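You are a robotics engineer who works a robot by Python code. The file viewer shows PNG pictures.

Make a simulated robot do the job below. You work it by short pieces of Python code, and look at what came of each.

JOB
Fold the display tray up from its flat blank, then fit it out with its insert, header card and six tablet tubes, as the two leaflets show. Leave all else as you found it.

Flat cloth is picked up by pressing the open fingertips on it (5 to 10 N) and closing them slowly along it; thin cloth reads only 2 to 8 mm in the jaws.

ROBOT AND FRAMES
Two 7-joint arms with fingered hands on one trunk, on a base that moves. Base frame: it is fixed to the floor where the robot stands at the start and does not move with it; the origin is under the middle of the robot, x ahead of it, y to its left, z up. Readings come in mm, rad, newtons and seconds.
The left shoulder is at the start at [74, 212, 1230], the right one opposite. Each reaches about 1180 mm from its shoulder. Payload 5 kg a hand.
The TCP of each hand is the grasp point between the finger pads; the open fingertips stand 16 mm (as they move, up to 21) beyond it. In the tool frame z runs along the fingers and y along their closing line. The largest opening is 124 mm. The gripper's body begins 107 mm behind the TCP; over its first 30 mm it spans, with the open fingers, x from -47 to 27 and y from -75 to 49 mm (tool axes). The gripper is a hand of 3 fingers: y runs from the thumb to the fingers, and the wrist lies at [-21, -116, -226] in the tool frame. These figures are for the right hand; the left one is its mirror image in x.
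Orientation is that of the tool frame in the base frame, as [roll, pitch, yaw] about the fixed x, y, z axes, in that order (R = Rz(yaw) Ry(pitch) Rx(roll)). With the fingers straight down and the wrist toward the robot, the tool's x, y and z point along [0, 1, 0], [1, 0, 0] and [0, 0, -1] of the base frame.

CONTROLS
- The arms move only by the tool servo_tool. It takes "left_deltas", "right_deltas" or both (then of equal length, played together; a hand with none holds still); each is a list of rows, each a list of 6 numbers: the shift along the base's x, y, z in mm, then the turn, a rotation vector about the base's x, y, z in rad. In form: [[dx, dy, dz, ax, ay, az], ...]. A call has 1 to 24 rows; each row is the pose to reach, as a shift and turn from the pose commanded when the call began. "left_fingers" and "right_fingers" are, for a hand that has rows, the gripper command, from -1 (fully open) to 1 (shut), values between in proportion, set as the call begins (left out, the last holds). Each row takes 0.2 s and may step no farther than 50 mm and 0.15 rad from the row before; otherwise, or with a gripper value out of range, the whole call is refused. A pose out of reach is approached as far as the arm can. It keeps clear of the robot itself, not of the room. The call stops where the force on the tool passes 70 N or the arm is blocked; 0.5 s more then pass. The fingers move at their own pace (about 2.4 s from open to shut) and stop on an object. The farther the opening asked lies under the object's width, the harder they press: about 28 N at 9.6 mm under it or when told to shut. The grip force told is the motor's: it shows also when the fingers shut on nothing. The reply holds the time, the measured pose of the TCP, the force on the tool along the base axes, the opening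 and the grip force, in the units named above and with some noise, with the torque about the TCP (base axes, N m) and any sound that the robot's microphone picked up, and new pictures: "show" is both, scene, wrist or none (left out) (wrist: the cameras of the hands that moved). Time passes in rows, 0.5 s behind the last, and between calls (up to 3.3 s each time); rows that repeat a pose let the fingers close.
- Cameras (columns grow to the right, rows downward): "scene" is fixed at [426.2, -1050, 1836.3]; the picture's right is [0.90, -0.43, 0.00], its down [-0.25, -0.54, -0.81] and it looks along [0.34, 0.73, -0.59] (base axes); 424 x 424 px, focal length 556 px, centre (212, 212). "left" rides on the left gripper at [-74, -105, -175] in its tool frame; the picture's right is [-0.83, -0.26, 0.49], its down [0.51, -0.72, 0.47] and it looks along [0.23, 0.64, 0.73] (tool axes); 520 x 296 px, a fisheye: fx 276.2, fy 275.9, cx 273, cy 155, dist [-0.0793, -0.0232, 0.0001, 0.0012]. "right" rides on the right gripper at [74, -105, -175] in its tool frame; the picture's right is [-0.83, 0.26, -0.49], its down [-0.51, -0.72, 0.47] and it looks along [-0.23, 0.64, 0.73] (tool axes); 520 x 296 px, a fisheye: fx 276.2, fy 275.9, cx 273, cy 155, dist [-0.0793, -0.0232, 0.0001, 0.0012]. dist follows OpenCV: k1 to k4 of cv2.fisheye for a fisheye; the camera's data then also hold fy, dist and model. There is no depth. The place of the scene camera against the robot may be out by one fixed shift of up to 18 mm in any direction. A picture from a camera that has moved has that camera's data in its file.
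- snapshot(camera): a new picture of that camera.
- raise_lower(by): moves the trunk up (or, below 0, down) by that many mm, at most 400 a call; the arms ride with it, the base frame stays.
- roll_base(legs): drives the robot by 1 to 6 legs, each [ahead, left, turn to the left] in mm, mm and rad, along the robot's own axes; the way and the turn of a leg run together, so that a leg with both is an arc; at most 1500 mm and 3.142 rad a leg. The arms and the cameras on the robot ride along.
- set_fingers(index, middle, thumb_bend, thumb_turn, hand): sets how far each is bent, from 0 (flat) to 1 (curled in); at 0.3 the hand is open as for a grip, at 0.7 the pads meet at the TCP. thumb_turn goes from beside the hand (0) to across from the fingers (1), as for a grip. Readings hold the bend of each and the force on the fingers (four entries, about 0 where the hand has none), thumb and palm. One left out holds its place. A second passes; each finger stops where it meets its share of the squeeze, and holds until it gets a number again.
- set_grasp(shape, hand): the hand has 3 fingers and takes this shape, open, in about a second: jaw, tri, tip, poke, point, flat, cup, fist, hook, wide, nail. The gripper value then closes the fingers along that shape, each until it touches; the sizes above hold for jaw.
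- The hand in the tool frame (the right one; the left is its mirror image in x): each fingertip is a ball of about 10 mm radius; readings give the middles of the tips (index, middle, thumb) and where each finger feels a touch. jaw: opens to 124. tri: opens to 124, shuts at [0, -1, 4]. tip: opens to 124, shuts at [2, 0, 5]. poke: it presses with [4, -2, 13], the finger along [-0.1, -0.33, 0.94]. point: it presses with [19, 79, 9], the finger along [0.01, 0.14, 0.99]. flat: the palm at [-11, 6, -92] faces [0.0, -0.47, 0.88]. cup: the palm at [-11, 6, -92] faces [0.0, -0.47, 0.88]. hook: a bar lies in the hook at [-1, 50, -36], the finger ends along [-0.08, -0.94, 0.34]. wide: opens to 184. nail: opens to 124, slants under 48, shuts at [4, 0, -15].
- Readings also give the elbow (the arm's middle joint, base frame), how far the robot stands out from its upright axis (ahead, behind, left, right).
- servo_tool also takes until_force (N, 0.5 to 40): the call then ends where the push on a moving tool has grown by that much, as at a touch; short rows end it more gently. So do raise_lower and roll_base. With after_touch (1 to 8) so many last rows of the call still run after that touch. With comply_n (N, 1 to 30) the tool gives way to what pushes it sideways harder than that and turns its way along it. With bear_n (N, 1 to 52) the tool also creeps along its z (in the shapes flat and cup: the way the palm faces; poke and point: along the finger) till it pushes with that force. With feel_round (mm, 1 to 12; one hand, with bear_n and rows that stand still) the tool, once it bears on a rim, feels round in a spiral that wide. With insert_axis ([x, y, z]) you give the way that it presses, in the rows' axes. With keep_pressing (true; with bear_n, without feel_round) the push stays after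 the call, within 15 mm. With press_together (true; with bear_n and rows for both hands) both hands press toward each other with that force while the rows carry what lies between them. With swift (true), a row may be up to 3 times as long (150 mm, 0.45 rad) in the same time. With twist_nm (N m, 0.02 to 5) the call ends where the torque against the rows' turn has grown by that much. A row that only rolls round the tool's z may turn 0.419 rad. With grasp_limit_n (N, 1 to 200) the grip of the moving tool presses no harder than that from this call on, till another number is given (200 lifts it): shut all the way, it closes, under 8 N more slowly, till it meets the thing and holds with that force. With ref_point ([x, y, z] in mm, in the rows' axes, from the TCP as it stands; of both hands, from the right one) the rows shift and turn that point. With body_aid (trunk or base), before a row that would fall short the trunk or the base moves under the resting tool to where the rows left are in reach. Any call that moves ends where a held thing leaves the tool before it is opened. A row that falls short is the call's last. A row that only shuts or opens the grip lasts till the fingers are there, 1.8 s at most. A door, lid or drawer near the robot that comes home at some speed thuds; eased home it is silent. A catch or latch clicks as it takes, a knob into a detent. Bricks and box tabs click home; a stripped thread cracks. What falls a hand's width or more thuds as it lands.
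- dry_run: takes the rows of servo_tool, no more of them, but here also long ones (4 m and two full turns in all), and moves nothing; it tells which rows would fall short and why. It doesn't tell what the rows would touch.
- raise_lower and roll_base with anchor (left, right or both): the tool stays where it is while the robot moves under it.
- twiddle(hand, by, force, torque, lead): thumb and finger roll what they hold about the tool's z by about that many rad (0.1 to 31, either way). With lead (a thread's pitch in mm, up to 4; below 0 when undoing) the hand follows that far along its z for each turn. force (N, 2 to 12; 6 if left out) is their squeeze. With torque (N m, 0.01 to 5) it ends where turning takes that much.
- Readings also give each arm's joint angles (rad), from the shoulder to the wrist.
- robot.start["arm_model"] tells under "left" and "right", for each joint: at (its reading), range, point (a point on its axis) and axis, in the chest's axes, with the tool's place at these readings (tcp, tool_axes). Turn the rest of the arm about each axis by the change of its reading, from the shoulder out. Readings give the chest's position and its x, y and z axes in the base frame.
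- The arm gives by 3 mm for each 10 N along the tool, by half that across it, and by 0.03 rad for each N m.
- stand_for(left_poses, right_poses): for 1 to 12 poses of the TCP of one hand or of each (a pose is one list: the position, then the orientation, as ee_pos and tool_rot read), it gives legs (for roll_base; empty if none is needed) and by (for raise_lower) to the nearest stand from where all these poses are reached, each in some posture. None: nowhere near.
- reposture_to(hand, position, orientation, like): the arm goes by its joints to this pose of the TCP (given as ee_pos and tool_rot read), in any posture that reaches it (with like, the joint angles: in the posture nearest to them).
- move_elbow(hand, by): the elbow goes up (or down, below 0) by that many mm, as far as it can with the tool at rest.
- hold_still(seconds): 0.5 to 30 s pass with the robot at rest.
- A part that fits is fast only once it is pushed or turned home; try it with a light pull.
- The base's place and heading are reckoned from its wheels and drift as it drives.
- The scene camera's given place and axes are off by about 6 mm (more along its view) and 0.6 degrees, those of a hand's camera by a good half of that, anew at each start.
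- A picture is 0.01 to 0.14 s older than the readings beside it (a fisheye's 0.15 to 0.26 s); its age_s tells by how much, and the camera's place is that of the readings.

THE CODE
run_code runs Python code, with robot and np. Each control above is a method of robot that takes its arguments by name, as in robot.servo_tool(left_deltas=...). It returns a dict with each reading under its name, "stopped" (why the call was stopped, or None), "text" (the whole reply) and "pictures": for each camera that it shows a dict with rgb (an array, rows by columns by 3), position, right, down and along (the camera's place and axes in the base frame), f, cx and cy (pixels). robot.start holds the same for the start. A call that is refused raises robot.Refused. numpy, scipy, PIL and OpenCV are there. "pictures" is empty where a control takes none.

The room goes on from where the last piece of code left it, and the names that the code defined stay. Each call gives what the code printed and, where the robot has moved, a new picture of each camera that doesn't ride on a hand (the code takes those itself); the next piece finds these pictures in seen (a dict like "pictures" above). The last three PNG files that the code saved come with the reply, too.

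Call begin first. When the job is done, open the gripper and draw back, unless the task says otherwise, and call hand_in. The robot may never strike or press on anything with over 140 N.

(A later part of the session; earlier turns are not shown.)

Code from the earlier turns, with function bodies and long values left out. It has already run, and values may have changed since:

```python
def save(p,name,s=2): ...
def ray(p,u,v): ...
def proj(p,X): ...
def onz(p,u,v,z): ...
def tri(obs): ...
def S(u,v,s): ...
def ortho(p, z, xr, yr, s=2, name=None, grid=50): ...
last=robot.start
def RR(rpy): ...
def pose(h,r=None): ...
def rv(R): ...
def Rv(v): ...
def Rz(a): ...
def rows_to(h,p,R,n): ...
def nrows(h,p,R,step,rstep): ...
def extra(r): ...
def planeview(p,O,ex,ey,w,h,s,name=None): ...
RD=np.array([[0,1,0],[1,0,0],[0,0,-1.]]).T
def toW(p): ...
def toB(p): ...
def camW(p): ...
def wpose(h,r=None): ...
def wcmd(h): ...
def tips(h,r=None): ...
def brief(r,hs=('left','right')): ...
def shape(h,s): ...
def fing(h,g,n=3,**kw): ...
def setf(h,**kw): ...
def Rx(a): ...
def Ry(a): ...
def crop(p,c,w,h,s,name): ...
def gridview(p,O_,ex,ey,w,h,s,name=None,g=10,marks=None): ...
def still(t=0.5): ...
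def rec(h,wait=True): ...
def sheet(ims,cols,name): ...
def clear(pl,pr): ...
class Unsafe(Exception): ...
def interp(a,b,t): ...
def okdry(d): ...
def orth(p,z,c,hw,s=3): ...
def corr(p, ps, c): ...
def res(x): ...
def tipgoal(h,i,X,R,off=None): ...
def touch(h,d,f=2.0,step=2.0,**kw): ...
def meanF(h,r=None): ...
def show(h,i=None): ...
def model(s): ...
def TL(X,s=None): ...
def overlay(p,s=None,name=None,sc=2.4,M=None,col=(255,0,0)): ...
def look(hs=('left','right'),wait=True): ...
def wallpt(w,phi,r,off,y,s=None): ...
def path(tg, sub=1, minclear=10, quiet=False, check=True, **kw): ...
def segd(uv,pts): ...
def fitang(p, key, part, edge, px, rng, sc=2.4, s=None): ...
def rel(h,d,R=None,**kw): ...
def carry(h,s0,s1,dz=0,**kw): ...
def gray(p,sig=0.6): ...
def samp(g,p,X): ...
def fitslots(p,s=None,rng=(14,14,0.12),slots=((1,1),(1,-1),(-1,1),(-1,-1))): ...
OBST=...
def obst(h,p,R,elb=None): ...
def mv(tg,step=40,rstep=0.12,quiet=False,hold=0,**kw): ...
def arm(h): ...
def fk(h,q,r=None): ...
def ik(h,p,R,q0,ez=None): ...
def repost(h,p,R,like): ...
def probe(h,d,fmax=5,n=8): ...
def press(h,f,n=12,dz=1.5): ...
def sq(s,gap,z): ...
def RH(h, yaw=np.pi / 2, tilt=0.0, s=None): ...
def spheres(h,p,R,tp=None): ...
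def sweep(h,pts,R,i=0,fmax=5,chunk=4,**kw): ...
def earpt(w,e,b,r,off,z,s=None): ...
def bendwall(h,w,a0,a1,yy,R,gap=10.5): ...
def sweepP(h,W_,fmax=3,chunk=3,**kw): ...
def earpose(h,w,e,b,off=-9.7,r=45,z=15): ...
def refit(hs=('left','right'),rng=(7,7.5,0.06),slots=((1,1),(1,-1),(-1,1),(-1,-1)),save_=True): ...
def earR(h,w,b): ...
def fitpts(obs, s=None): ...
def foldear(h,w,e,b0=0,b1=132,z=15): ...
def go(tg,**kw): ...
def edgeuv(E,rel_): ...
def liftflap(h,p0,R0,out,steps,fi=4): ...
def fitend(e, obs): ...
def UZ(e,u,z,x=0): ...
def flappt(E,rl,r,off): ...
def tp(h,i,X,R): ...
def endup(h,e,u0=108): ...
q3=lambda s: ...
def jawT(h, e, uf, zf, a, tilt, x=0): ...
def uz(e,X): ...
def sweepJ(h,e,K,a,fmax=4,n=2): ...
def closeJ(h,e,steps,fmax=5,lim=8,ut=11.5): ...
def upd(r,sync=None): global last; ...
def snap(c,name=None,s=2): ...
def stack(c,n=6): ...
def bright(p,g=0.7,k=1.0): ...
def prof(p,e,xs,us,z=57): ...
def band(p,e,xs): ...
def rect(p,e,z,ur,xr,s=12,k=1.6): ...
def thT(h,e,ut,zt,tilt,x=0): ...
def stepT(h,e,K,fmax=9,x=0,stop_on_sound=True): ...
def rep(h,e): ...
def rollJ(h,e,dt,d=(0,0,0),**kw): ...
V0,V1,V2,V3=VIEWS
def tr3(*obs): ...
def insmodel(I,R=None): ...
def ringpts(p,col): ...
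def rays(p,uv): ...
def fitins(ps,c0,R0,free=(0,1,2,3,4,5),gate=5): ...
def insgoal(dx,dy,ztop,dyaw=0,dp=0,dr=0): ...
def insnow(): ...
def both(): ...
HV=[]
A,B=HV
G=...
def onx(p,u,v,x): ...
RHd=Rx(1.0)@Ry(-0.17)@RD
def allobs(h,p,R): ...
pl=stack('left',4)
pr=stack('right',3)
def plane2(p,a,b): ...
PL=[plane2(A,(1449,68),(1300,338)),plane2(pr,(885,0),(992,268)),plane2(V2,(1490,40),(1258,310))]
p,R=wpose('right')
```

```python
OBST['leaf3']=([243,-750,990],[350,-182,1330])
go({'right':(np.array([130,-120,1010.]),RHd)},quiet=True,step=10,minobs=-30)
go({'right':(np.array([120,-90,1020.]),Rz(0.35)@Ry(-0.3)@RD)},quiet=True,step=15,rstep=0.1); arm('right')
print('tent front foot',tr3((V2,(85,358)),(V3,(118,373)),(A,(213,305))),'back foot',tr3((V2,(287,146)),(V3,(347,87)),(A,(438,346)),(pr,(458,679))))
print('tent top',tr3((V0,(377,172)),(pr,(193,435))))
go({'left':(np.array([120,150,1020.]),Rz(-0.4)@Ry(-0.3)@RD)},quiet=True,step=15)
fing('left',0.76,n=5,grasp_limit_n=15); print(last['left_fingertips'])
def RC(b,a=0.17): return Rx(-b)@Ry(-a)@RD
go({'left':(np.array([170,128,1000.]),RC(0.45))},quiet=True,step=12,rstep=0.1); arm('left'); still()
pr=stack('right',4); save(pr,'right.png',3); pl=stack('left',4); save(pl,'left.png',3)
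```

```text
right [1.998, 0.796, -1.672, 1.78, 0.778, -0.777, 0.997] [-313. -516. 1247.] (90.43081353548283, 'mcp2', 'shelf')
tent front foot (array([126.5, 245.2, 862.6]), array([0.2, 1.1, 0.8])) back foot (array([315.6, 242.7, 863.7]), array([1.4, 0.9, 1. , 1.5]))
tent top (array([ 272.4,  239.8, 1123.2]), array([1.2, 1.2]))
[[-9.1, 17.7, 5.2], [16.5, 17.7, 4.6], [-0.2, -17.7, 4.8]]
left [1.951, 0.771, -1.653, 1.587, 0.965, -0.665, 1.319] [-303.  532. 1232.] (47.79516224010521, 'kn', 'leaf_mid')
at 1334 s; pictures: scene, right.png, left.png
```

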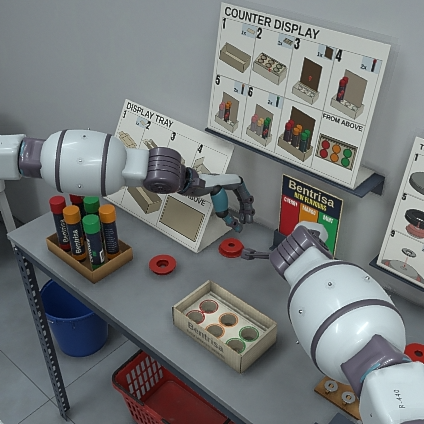

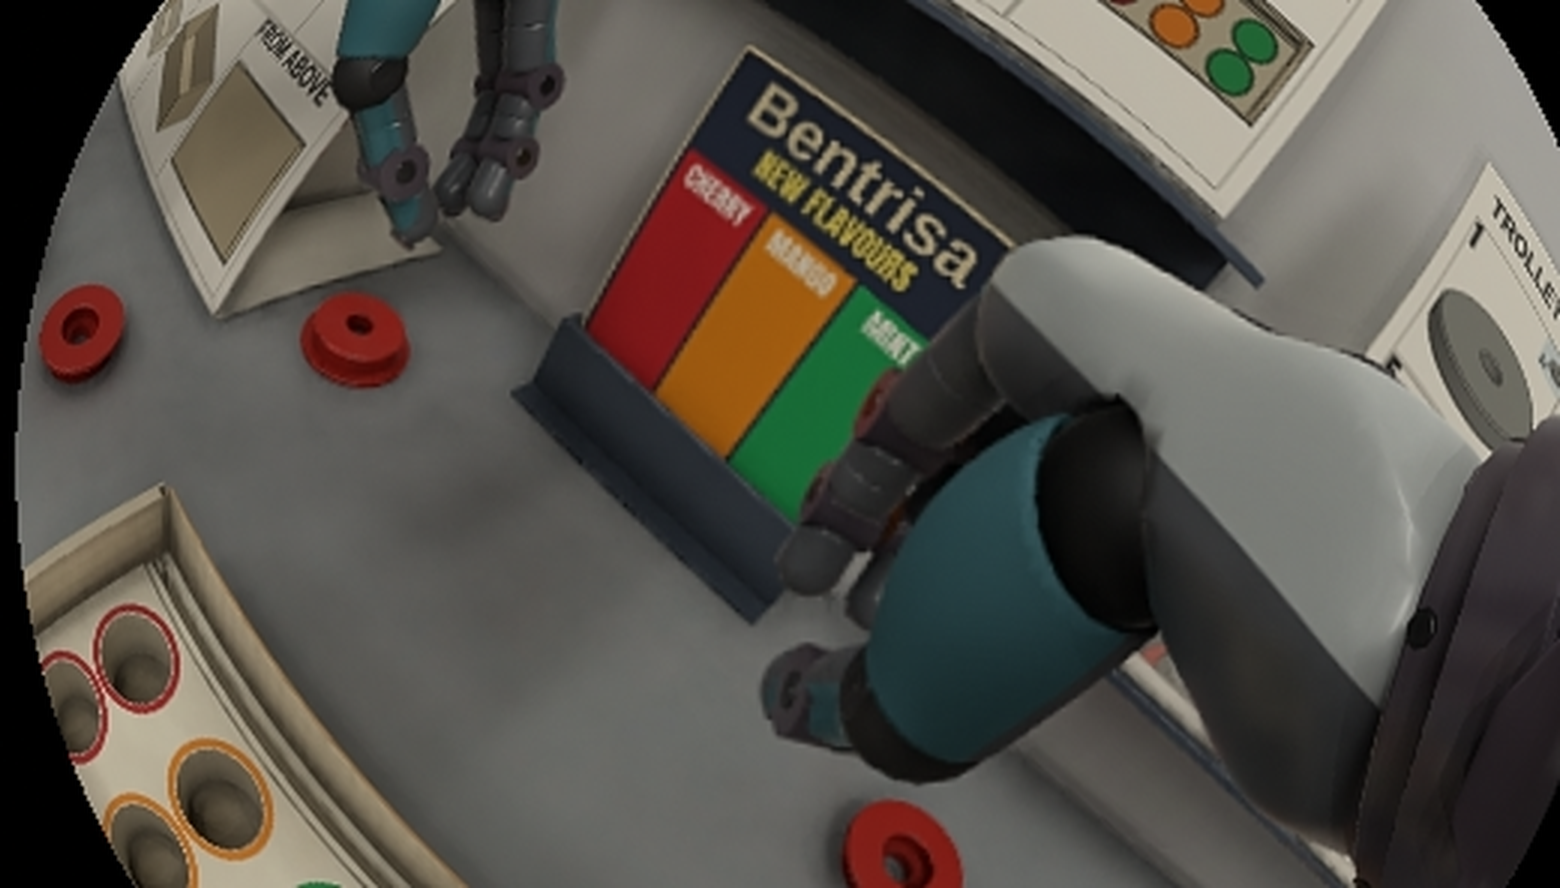

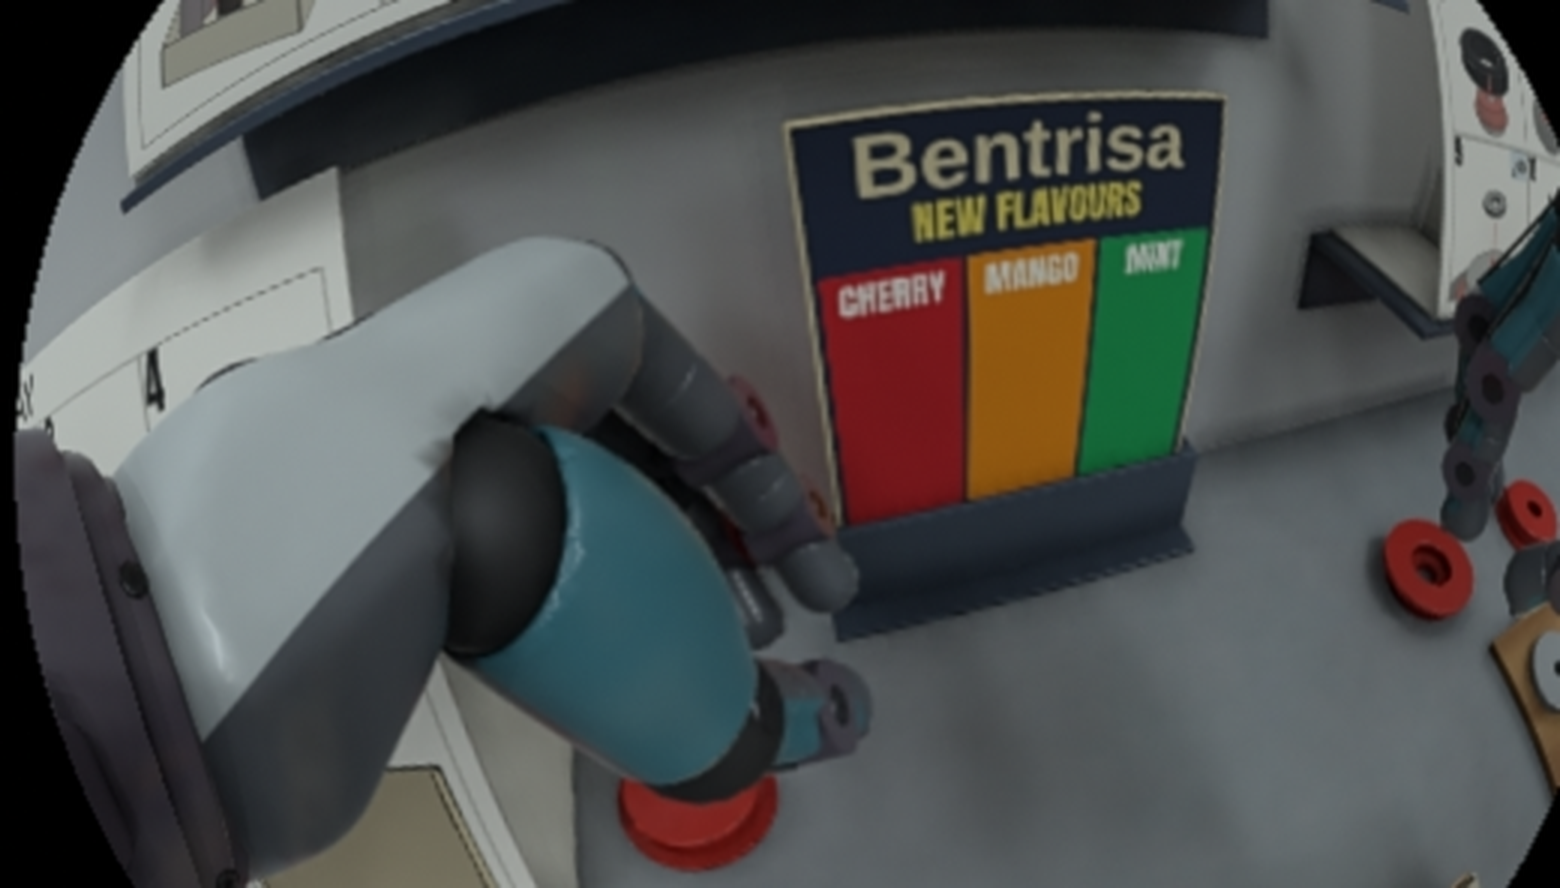

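```python
print(tr3((pl,(785,122)),(pr,(749,45)),*G['hTL']),tr3((pl,(1229,92)),*G['hTR']),tr3((pl,(838,527)),(pr,(583,328)),*G['hBL']),tr3((pl,(1180,455)),*G['hBR']))
for k in ('leaf_lo','leaf_mid','leaf_hi'): del OBST[k]
for i,z in enumerate(range(860,1125,33)): OBST['tent%d'%i]=([126+(z-860)*0.555,241,z],[330,690,z+33 if z+33<1126 else 1126])
for p,b in (([240,126,985],.45),([293.5,126,960],.45),([293.5,104,957],.6),([293.5,84,955],.75),([293.5,84,1008],.75),([200,84,1008],.75)):
    print(p,[o for o in allobs('left',np.array(p,float),RC(b)) if o[2]!='wall'][:4],clear((np.array(p,float),RC(b)),wcmd('right'))[0].round())
r=go({'left':(np.array([240,126,975.]),RC(0.45))},quiet=True,step=8,minobs=0,until_force=3); arm('left')
if not r['stopped']: r=go({'left':(np.array([293.0,126,960.]),RC(0.45))},quiet=True,step=4,minobs=-5,until_force=2)
still(); brief(last,['left']); arm('left')
pr=stack('right',4); save(pr,'right.png',3); pl=stack('left',4); save(pl,'left.png',3)
```

```text
(array([ 290.6,  100.3, 1094.2]), array([0.8, 1. , 0.2, 0.1, 1.5])) (array([ 291.9,  -66.9, 1094.4]), array([2.3, 1. , 2.2, 1.3, 2.4])) (array([294.2, 102.2, 913.6]), array([1.8, 1.9, 1.3, 0.8, 1.2])) (array([292.9, -67.1, 915.2]), array([4. , 2.7, 0.8, 3.3]))
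[240, 126, 985] [(26, 'mid0', 'header'), (26, 'tip0', 'header'), (27, 'palm', 'tent5'), (29, 'kn', 'tent6')] 161.0
[293.5, 126, 960] [(8, 'tip0', 'header'), (10, 'palm', 'tent6')] 159.0
[293.5, 104, 957] [(2, 'tip0', 'header'), (4, 'tip2', 'header'), (4, 'w2', 'tent5')] 162.0
[293.5, 84, 955] [(1, 'w2', 'tent5'), (2, 'tip0', 'header'), (2, 'tip1', 'header'), (4, 'tip2', 'header')] 168.0
[293.5, 84, 1008] [(2, 'tip0', 'header'), (2, 'tip1', 'header'), (4, 'tip2', 'header')] 174.0
[200, 84, 1008] [(45, 'mid0', 'header'), (51, 'mcp1', 'shelf'), (52, 'kn', 'tent5'), (52, 'mid1', 'header')] 138.0
left [1.932, 0.646, -1.663, 1.326, 1.105, -0.574, 1.145] [-269.  482. 1218.] (22.438003808102593, 'palm', 'tent5')
  [msg] 1341.0 stopped in row 14 (left hand): the force on the tool changed by as much as was asked; the commanded pose now lies on the row's line, as far along as the tool got
  >> stopped in row 14 (left hand): the force on the tool changed by as much as was asked; the commanded pose now lies on the row's line, as far along as the tool got
t=1341.6 stop=None
 l p=[289.4, 125.2, 962.3] F=[-2.5, 0.6, -1.0] T=[-0.1, -0.06, 0.12] w=14.4 g=0.0 ff=[0.1, 2.9, 0.0, 0.1, 0.1, 0.0] tips=[[307.7, 116.1, 964.4], [306.6, 138.5, 953.1], [272.8, 121.6, 955.4]]
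left [1.908, 0.545, -1.653, 1.115, 1.251, -0.527, 0.965] [-247.  440. 1210.] (5.806525965616824, 'tip0', 'header')
at 1342 s; pictures: scene, right.png, left.png
```

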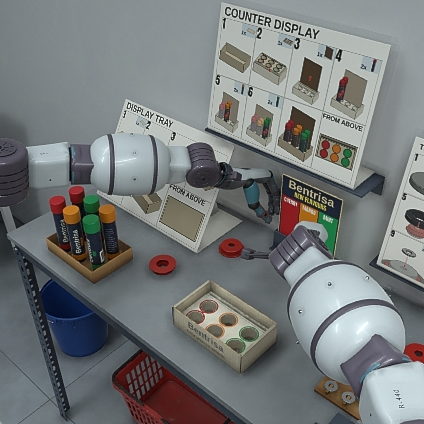

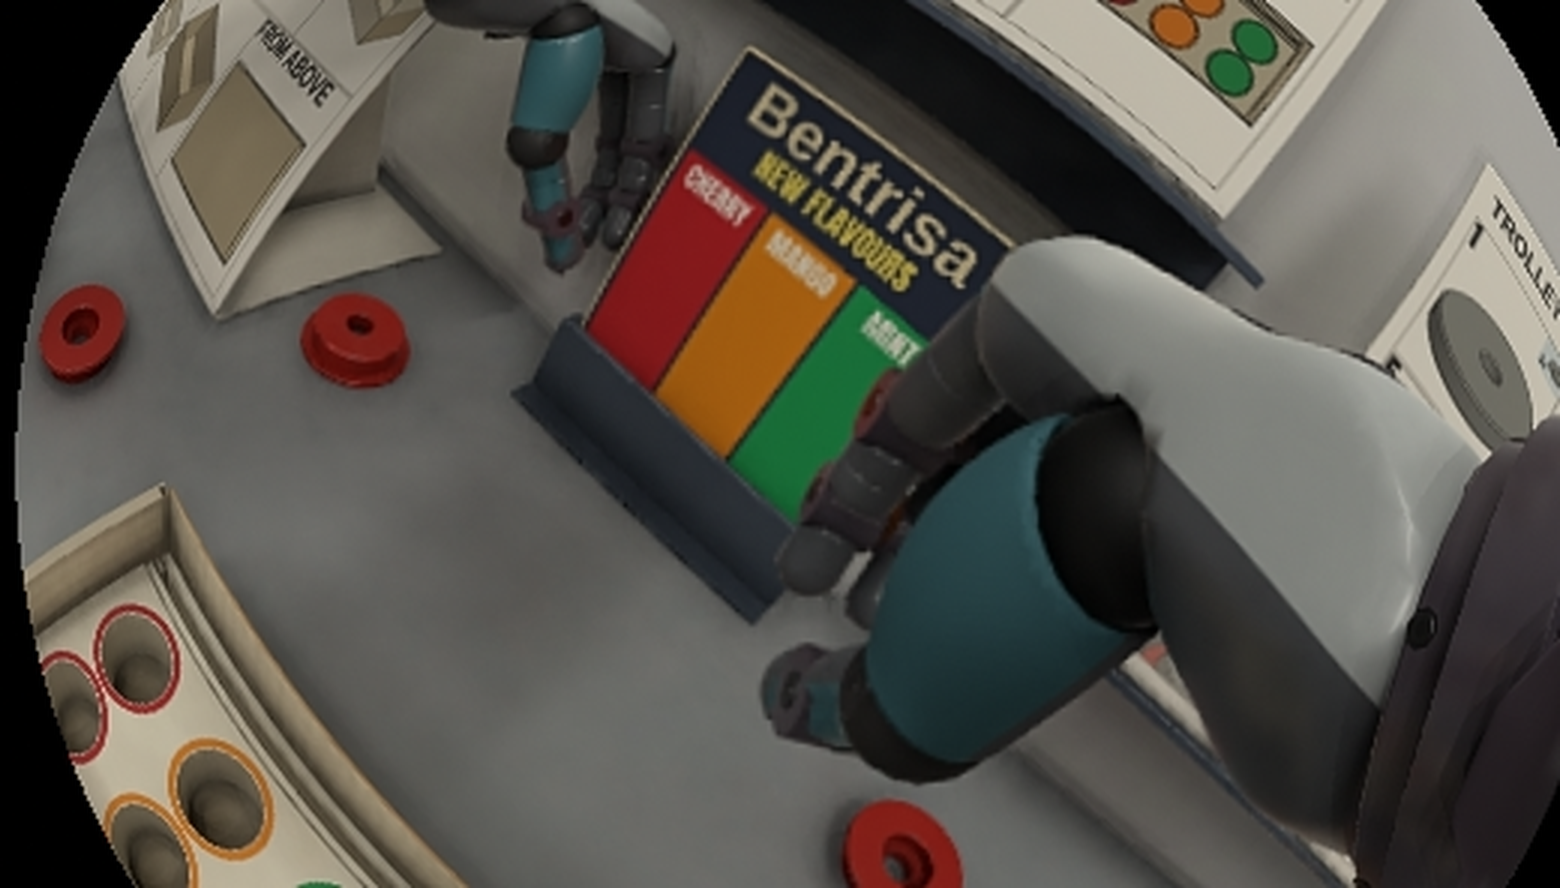

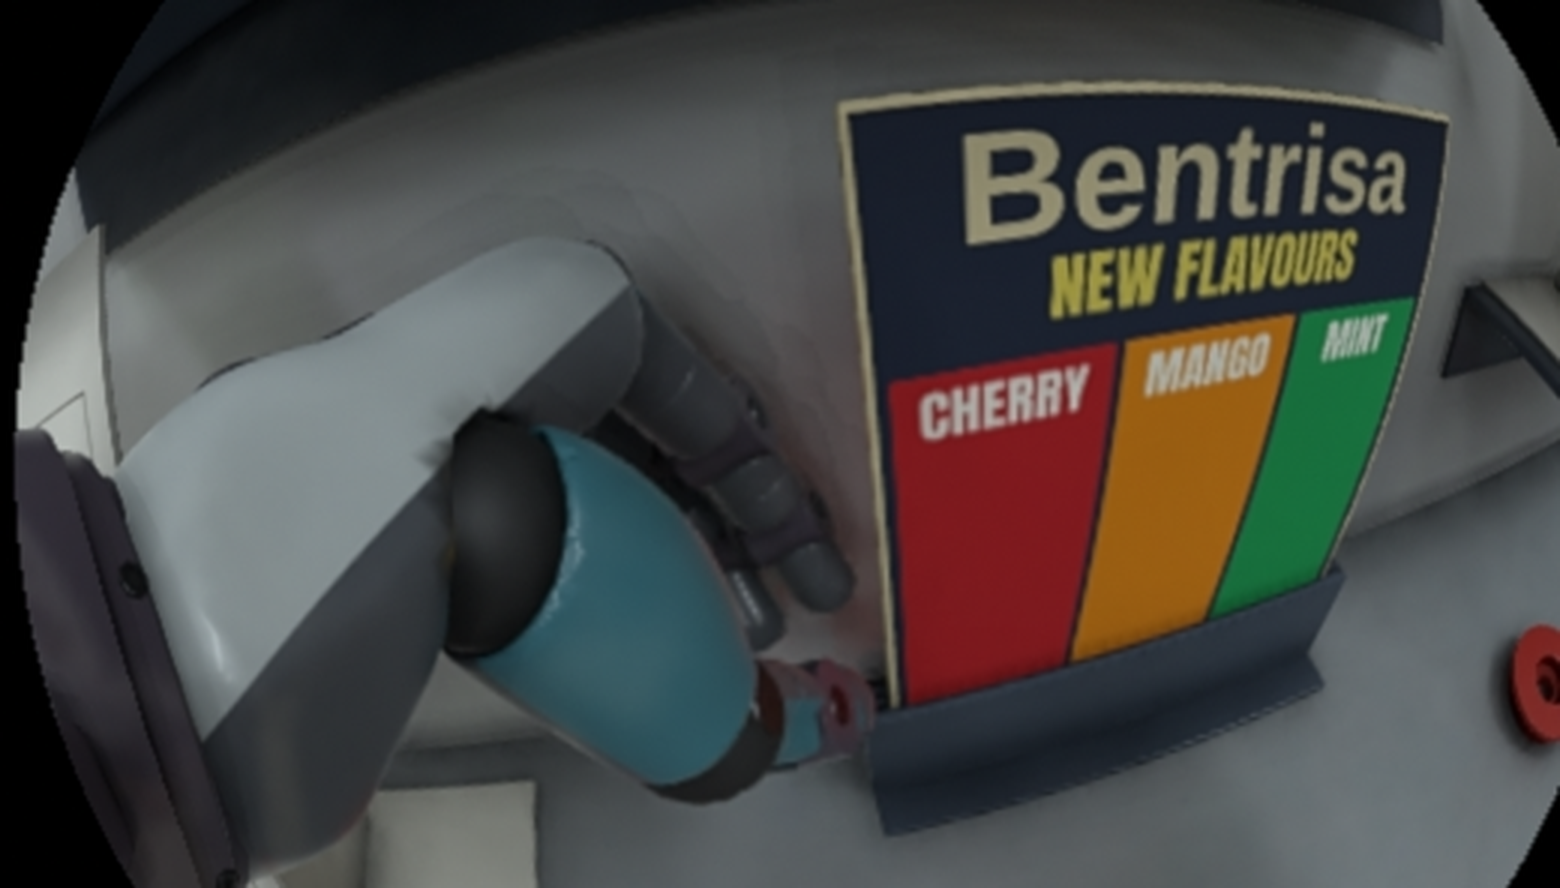

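```python
AL=0.24
go({'left':(np.array([286,125.5,961.]),RC(0.45))},quiet=True,step=2,minobs=-9,check=False)
r=go({'left':(np.array([290.0,125,959.]),RC(0.45,AL))},quiet=True,step=2,rstep=0.02,minobs=-9,until_force=2); still(); print(meanF('left').round(1),last['left_finger forces'])
for p,b in (([290.3,112,957],.52),([290.3,99,956],.6),([290.3,85,955],.68)):
    if r['stopped']: break
    print([o for o in allobs('left',np.array(p,float),RC(b,AL)) if o[2] not in('wall','header')][:2])
    r=go({'left':(np.array(p,float),RC(b,AL))},quiet=True,step=3,rstep=0.03,minobs=-15,until_force=1.5); still(); print(meanF('left').round(1),last['left_finger forces'],tips('left').round(1).tolist())
arm('left'); pr=stack('right',4); save(pr,'right.png',3); pl=stack('left',4); save(pl,'left.png',3)
```

```text
[-0.3 -0.  -0.1] [0.0, 0.0, 0.1, 0.0, 0.0, 0.0]
[]
[-0.1 -0.1  0.1] [0.0, 0.0, 0.0, 0.0, 0.0, 0.1] [[308.8, 101.8, 960.6], [307.3, 123.6, 948.2], [274.3, 105.7, 949.3]]
[]
[-0.   0.  -0.3] [0.0, 0.1, 0.1, 0.0, 0.1, 0.0] [[309.4, 89.9, 961.3], [307.9, 110.7, 947.2], [274.9, 92.9, 949.7]]
[]
[-0.3  0.  -0.1] [0.0, 0.0, 0.0, 0.1, 0.1, 0.0] [[308.2, 77.8, 960.8], [306.7, 97.3, 944.9], [273.7, 79.7, 948.9]]
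left [1.824, 0.546, -1.59, 1.141, 1.14, -0.358, 1.182] [-254.  442. 1176.] (-2.799581937904236, 'tip1', 'header')
at 1350 s; pictures: scene, right.png, left.png
```

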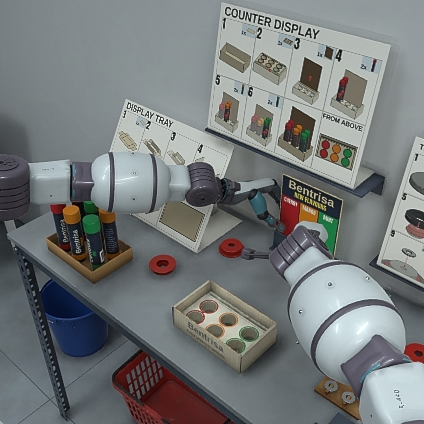

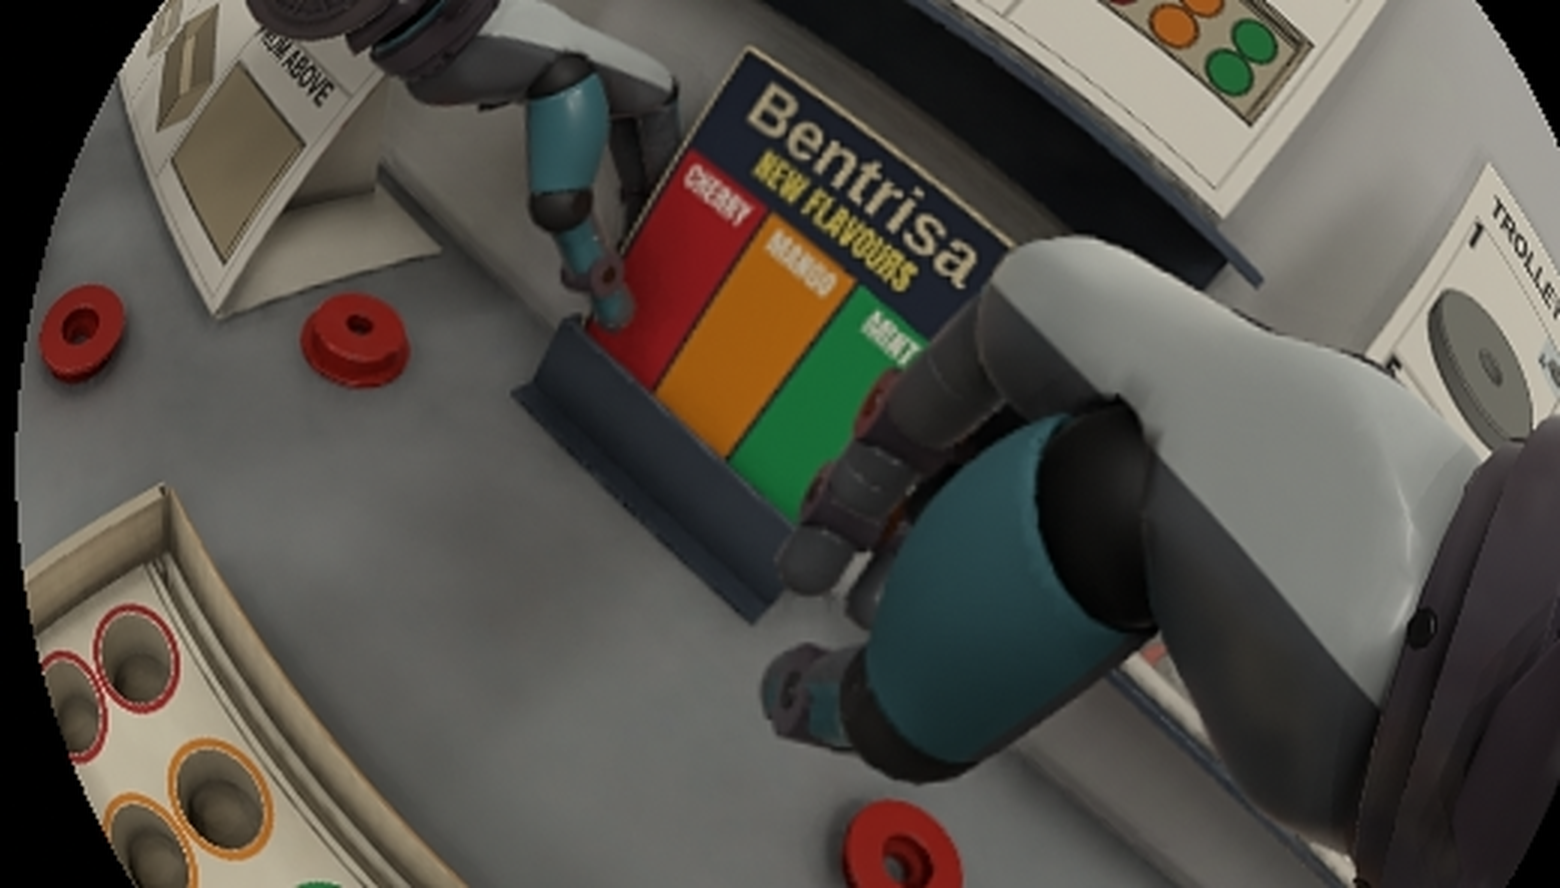

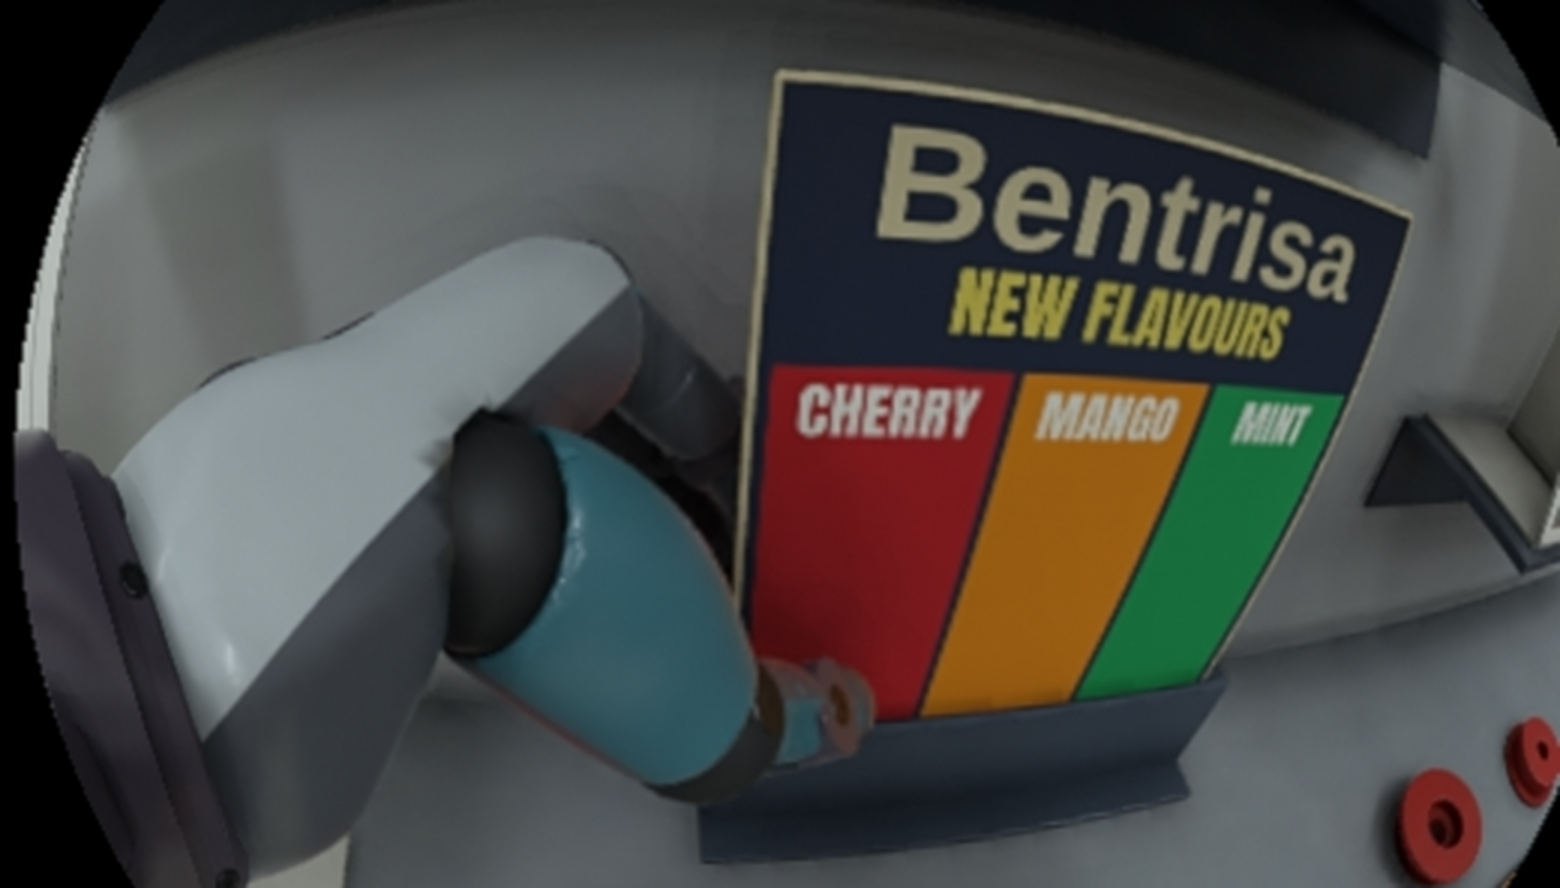

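```python
def forearm(h):
    L=spheres(h,*wcmd(h)); w=L[2][1]; e=toW(last[h+'_elbow']); u=(e-w)/np.linalg.norm(e-w)
    return min((round(float(np.linalg.norm(c-np.clip(c,lo,hi))-r)),d,k) for d,r in ((0,58),(70,48),(130,70),(190,78),(260,65),(350,60)) for c in [w+u*d] for k,(lo,hi) in OBST.items())
r=go({'left':(np.array([290.5,78,955.]),RC(0.68,AL))},quiet=True,step=2,minobs=-15,until_force=1.5); print(forearm('left'))
T=(np.array([292.6,78,955.]),RC(0.68,AL))
r=path({'left':[interp(wcmd('left'),T,0.4),T,T,T,T,T,T]},quiet=True,left_fingers=1.0,grasp_limit_n=13); still(1.0)
print(meanF('left').round(1),last['left_finger forces'],last['left_gripper_width'],last.get('left_touch'),tips('left').round(1).tolist())
pr=stack('right',3); save(pr,'right.png',3); pl=stack('left',3); save(pl,'left.png',3)
```

```text
(40, 190, 'tubes')
[0.1 0.5 0. ] [6.8, 4.3, 0.1, 0.0, 10.7, 0.0] 1.8 [[-8.7, 2.5, 3.0], [14.4, 2.8, 3.5], [0.2, -1.6, 4.6]] [[302.1, 69.3, 958.5], [303.4, 88.0, 943.8], [285.1, 74.1, 951.2]]
at 1354 s; pictures: scene, right.png, left.png
```

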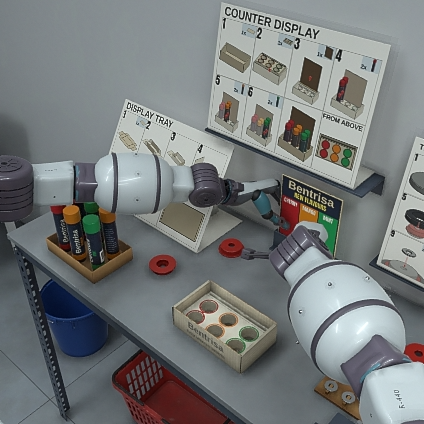

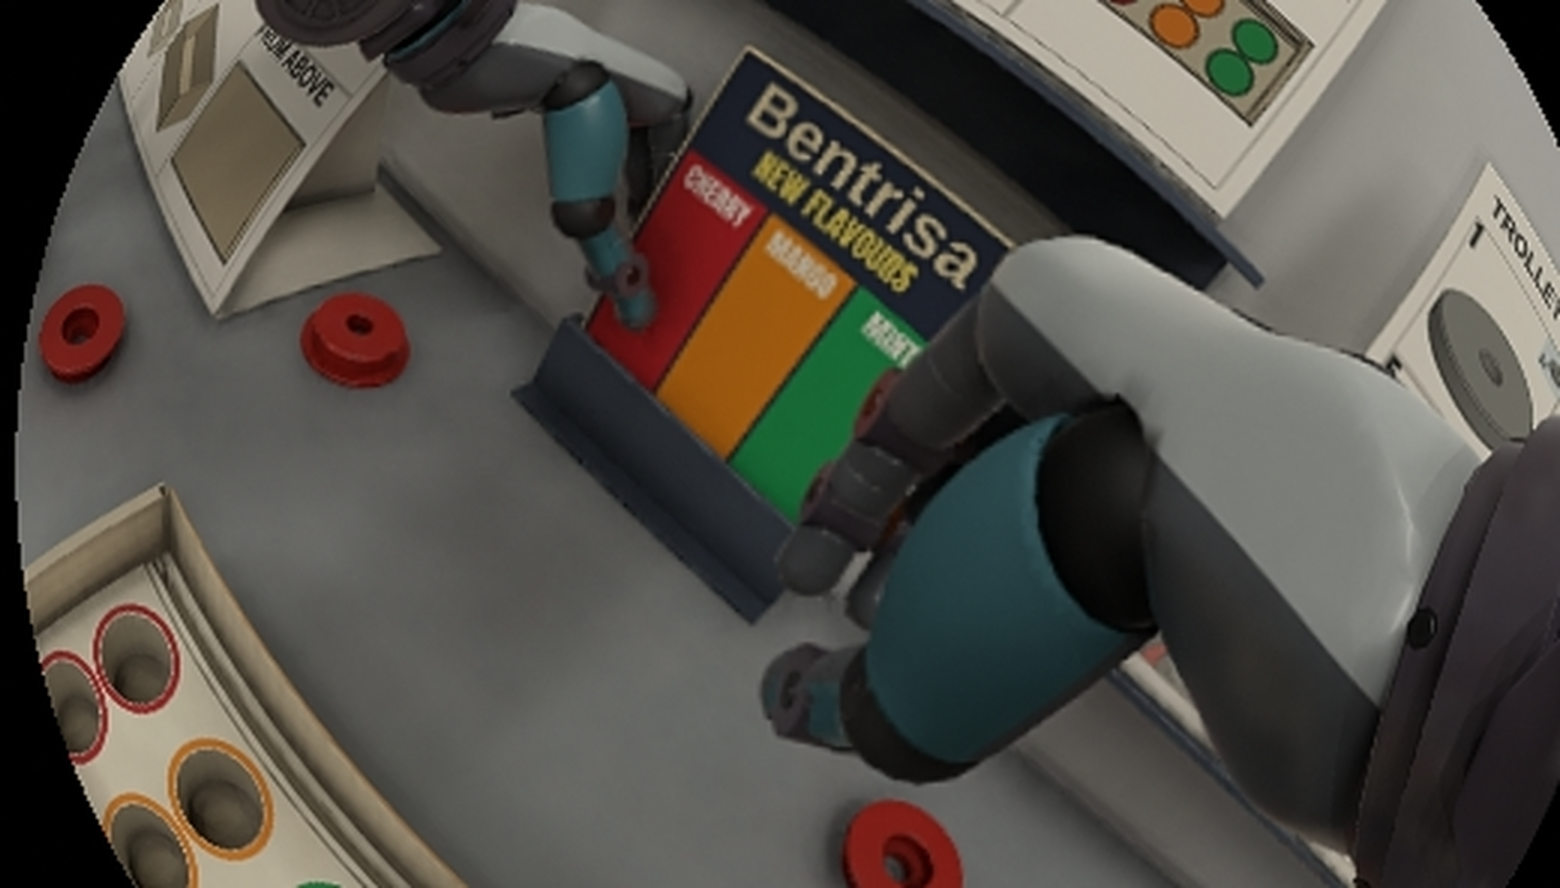

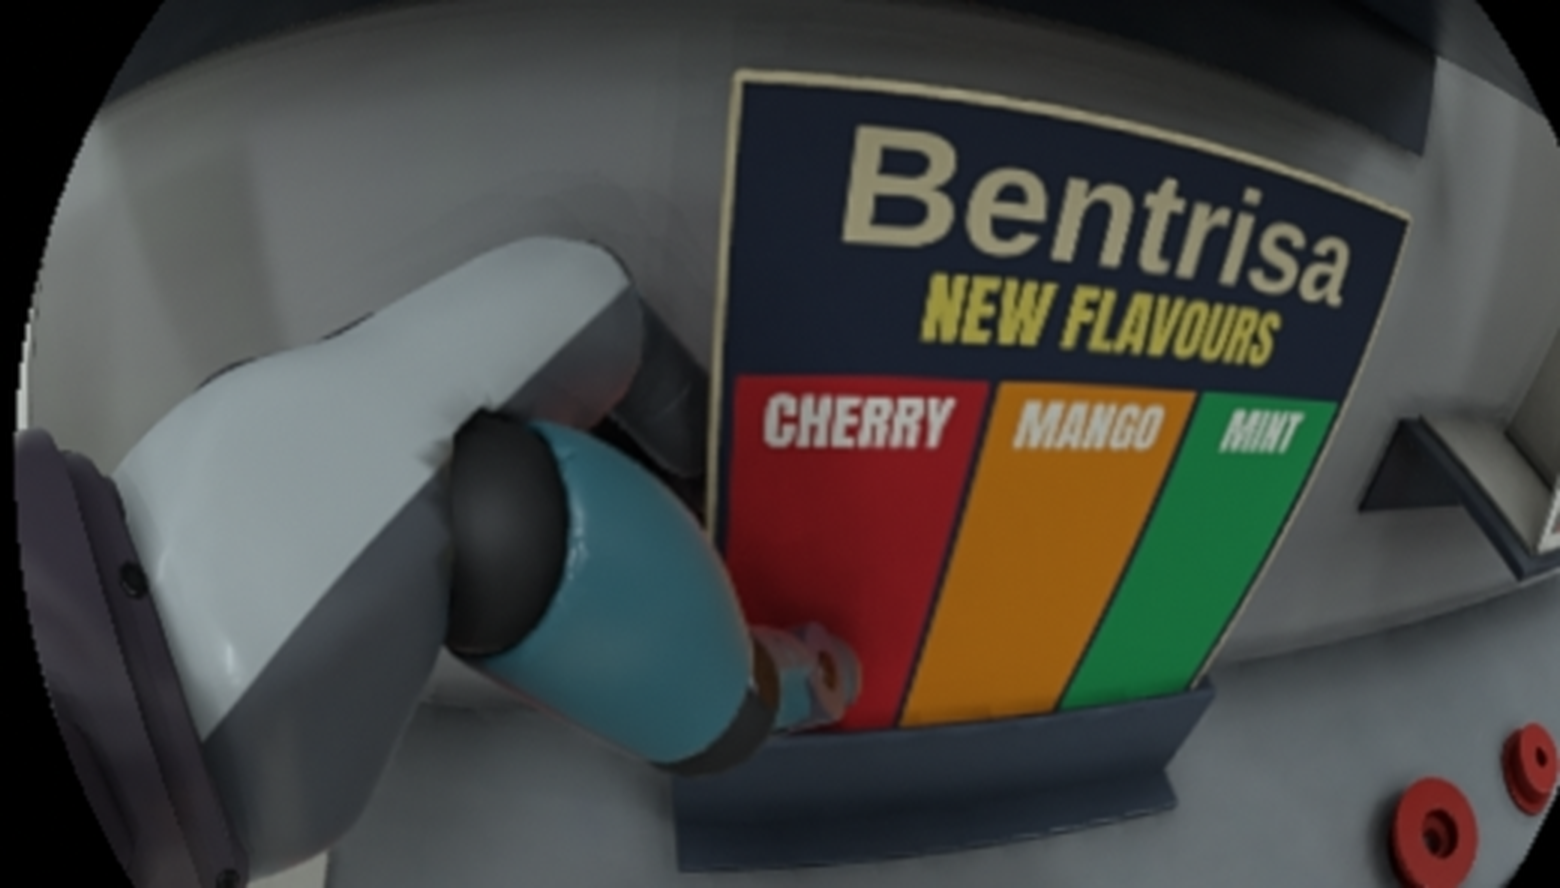

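```python
CW,CH=84.2,230.0
def cardM(c,R): return {'card':np.array([c+R@np.array(q) for q in ([-1.2,CW,0],[-1.2,-CW,0],[-1.2,-CW,CH],[-1.2,CW,CH])])}
p,Rh=wpose('left'); c0=np.array([294.8,17.0,864.0]); R0c=Ry(-0.01)
CARD=(Rh.T@(c0-p),Rh.T@R0c)
def cardnow():
    p,Rh=wpose('left'); return p+Rh@CARD[0],Rh@CARD[1]
del OBST['header']
r=rel('left',[0,0,25],quiet=True,step=3,minobs=-15,until_force=2.5); still(); print(meanF('left').round(2),last['left_finger forces'])
pa=stack('right',2); overlay(pa,name='c.png',M=cardM(*cardnow()),sc=3)
if not r['stopped'] and meanF('left')[2]>-1.2:
    r=rel('left',[0,0,27],quiet=True,step=3,minobs=-15,until_force=2); still(); print(meanF('left').round(2),last['left_finger forces'],wpose('left')[0].round(1))
overlay(stack('right',3),name='right.png',M=cardM(*cardnow()),sc=3); overlay(stack('left',3),name='left.png',M=cardM(*cardnow()),sc=3);
```

```text
[ 0.12 -0.43 -0.64] [6.6, 4.5, 0.0, 0.0, 11.1, 0.0]
[-0.07  0.2  -0.22] [6.9, 3.6, 0.1, 0.0, 10.4, 0.0] [ 292.    78.9 1007.8]
at 1360 s; pictures: scene, c.png, right.png, left.png
```

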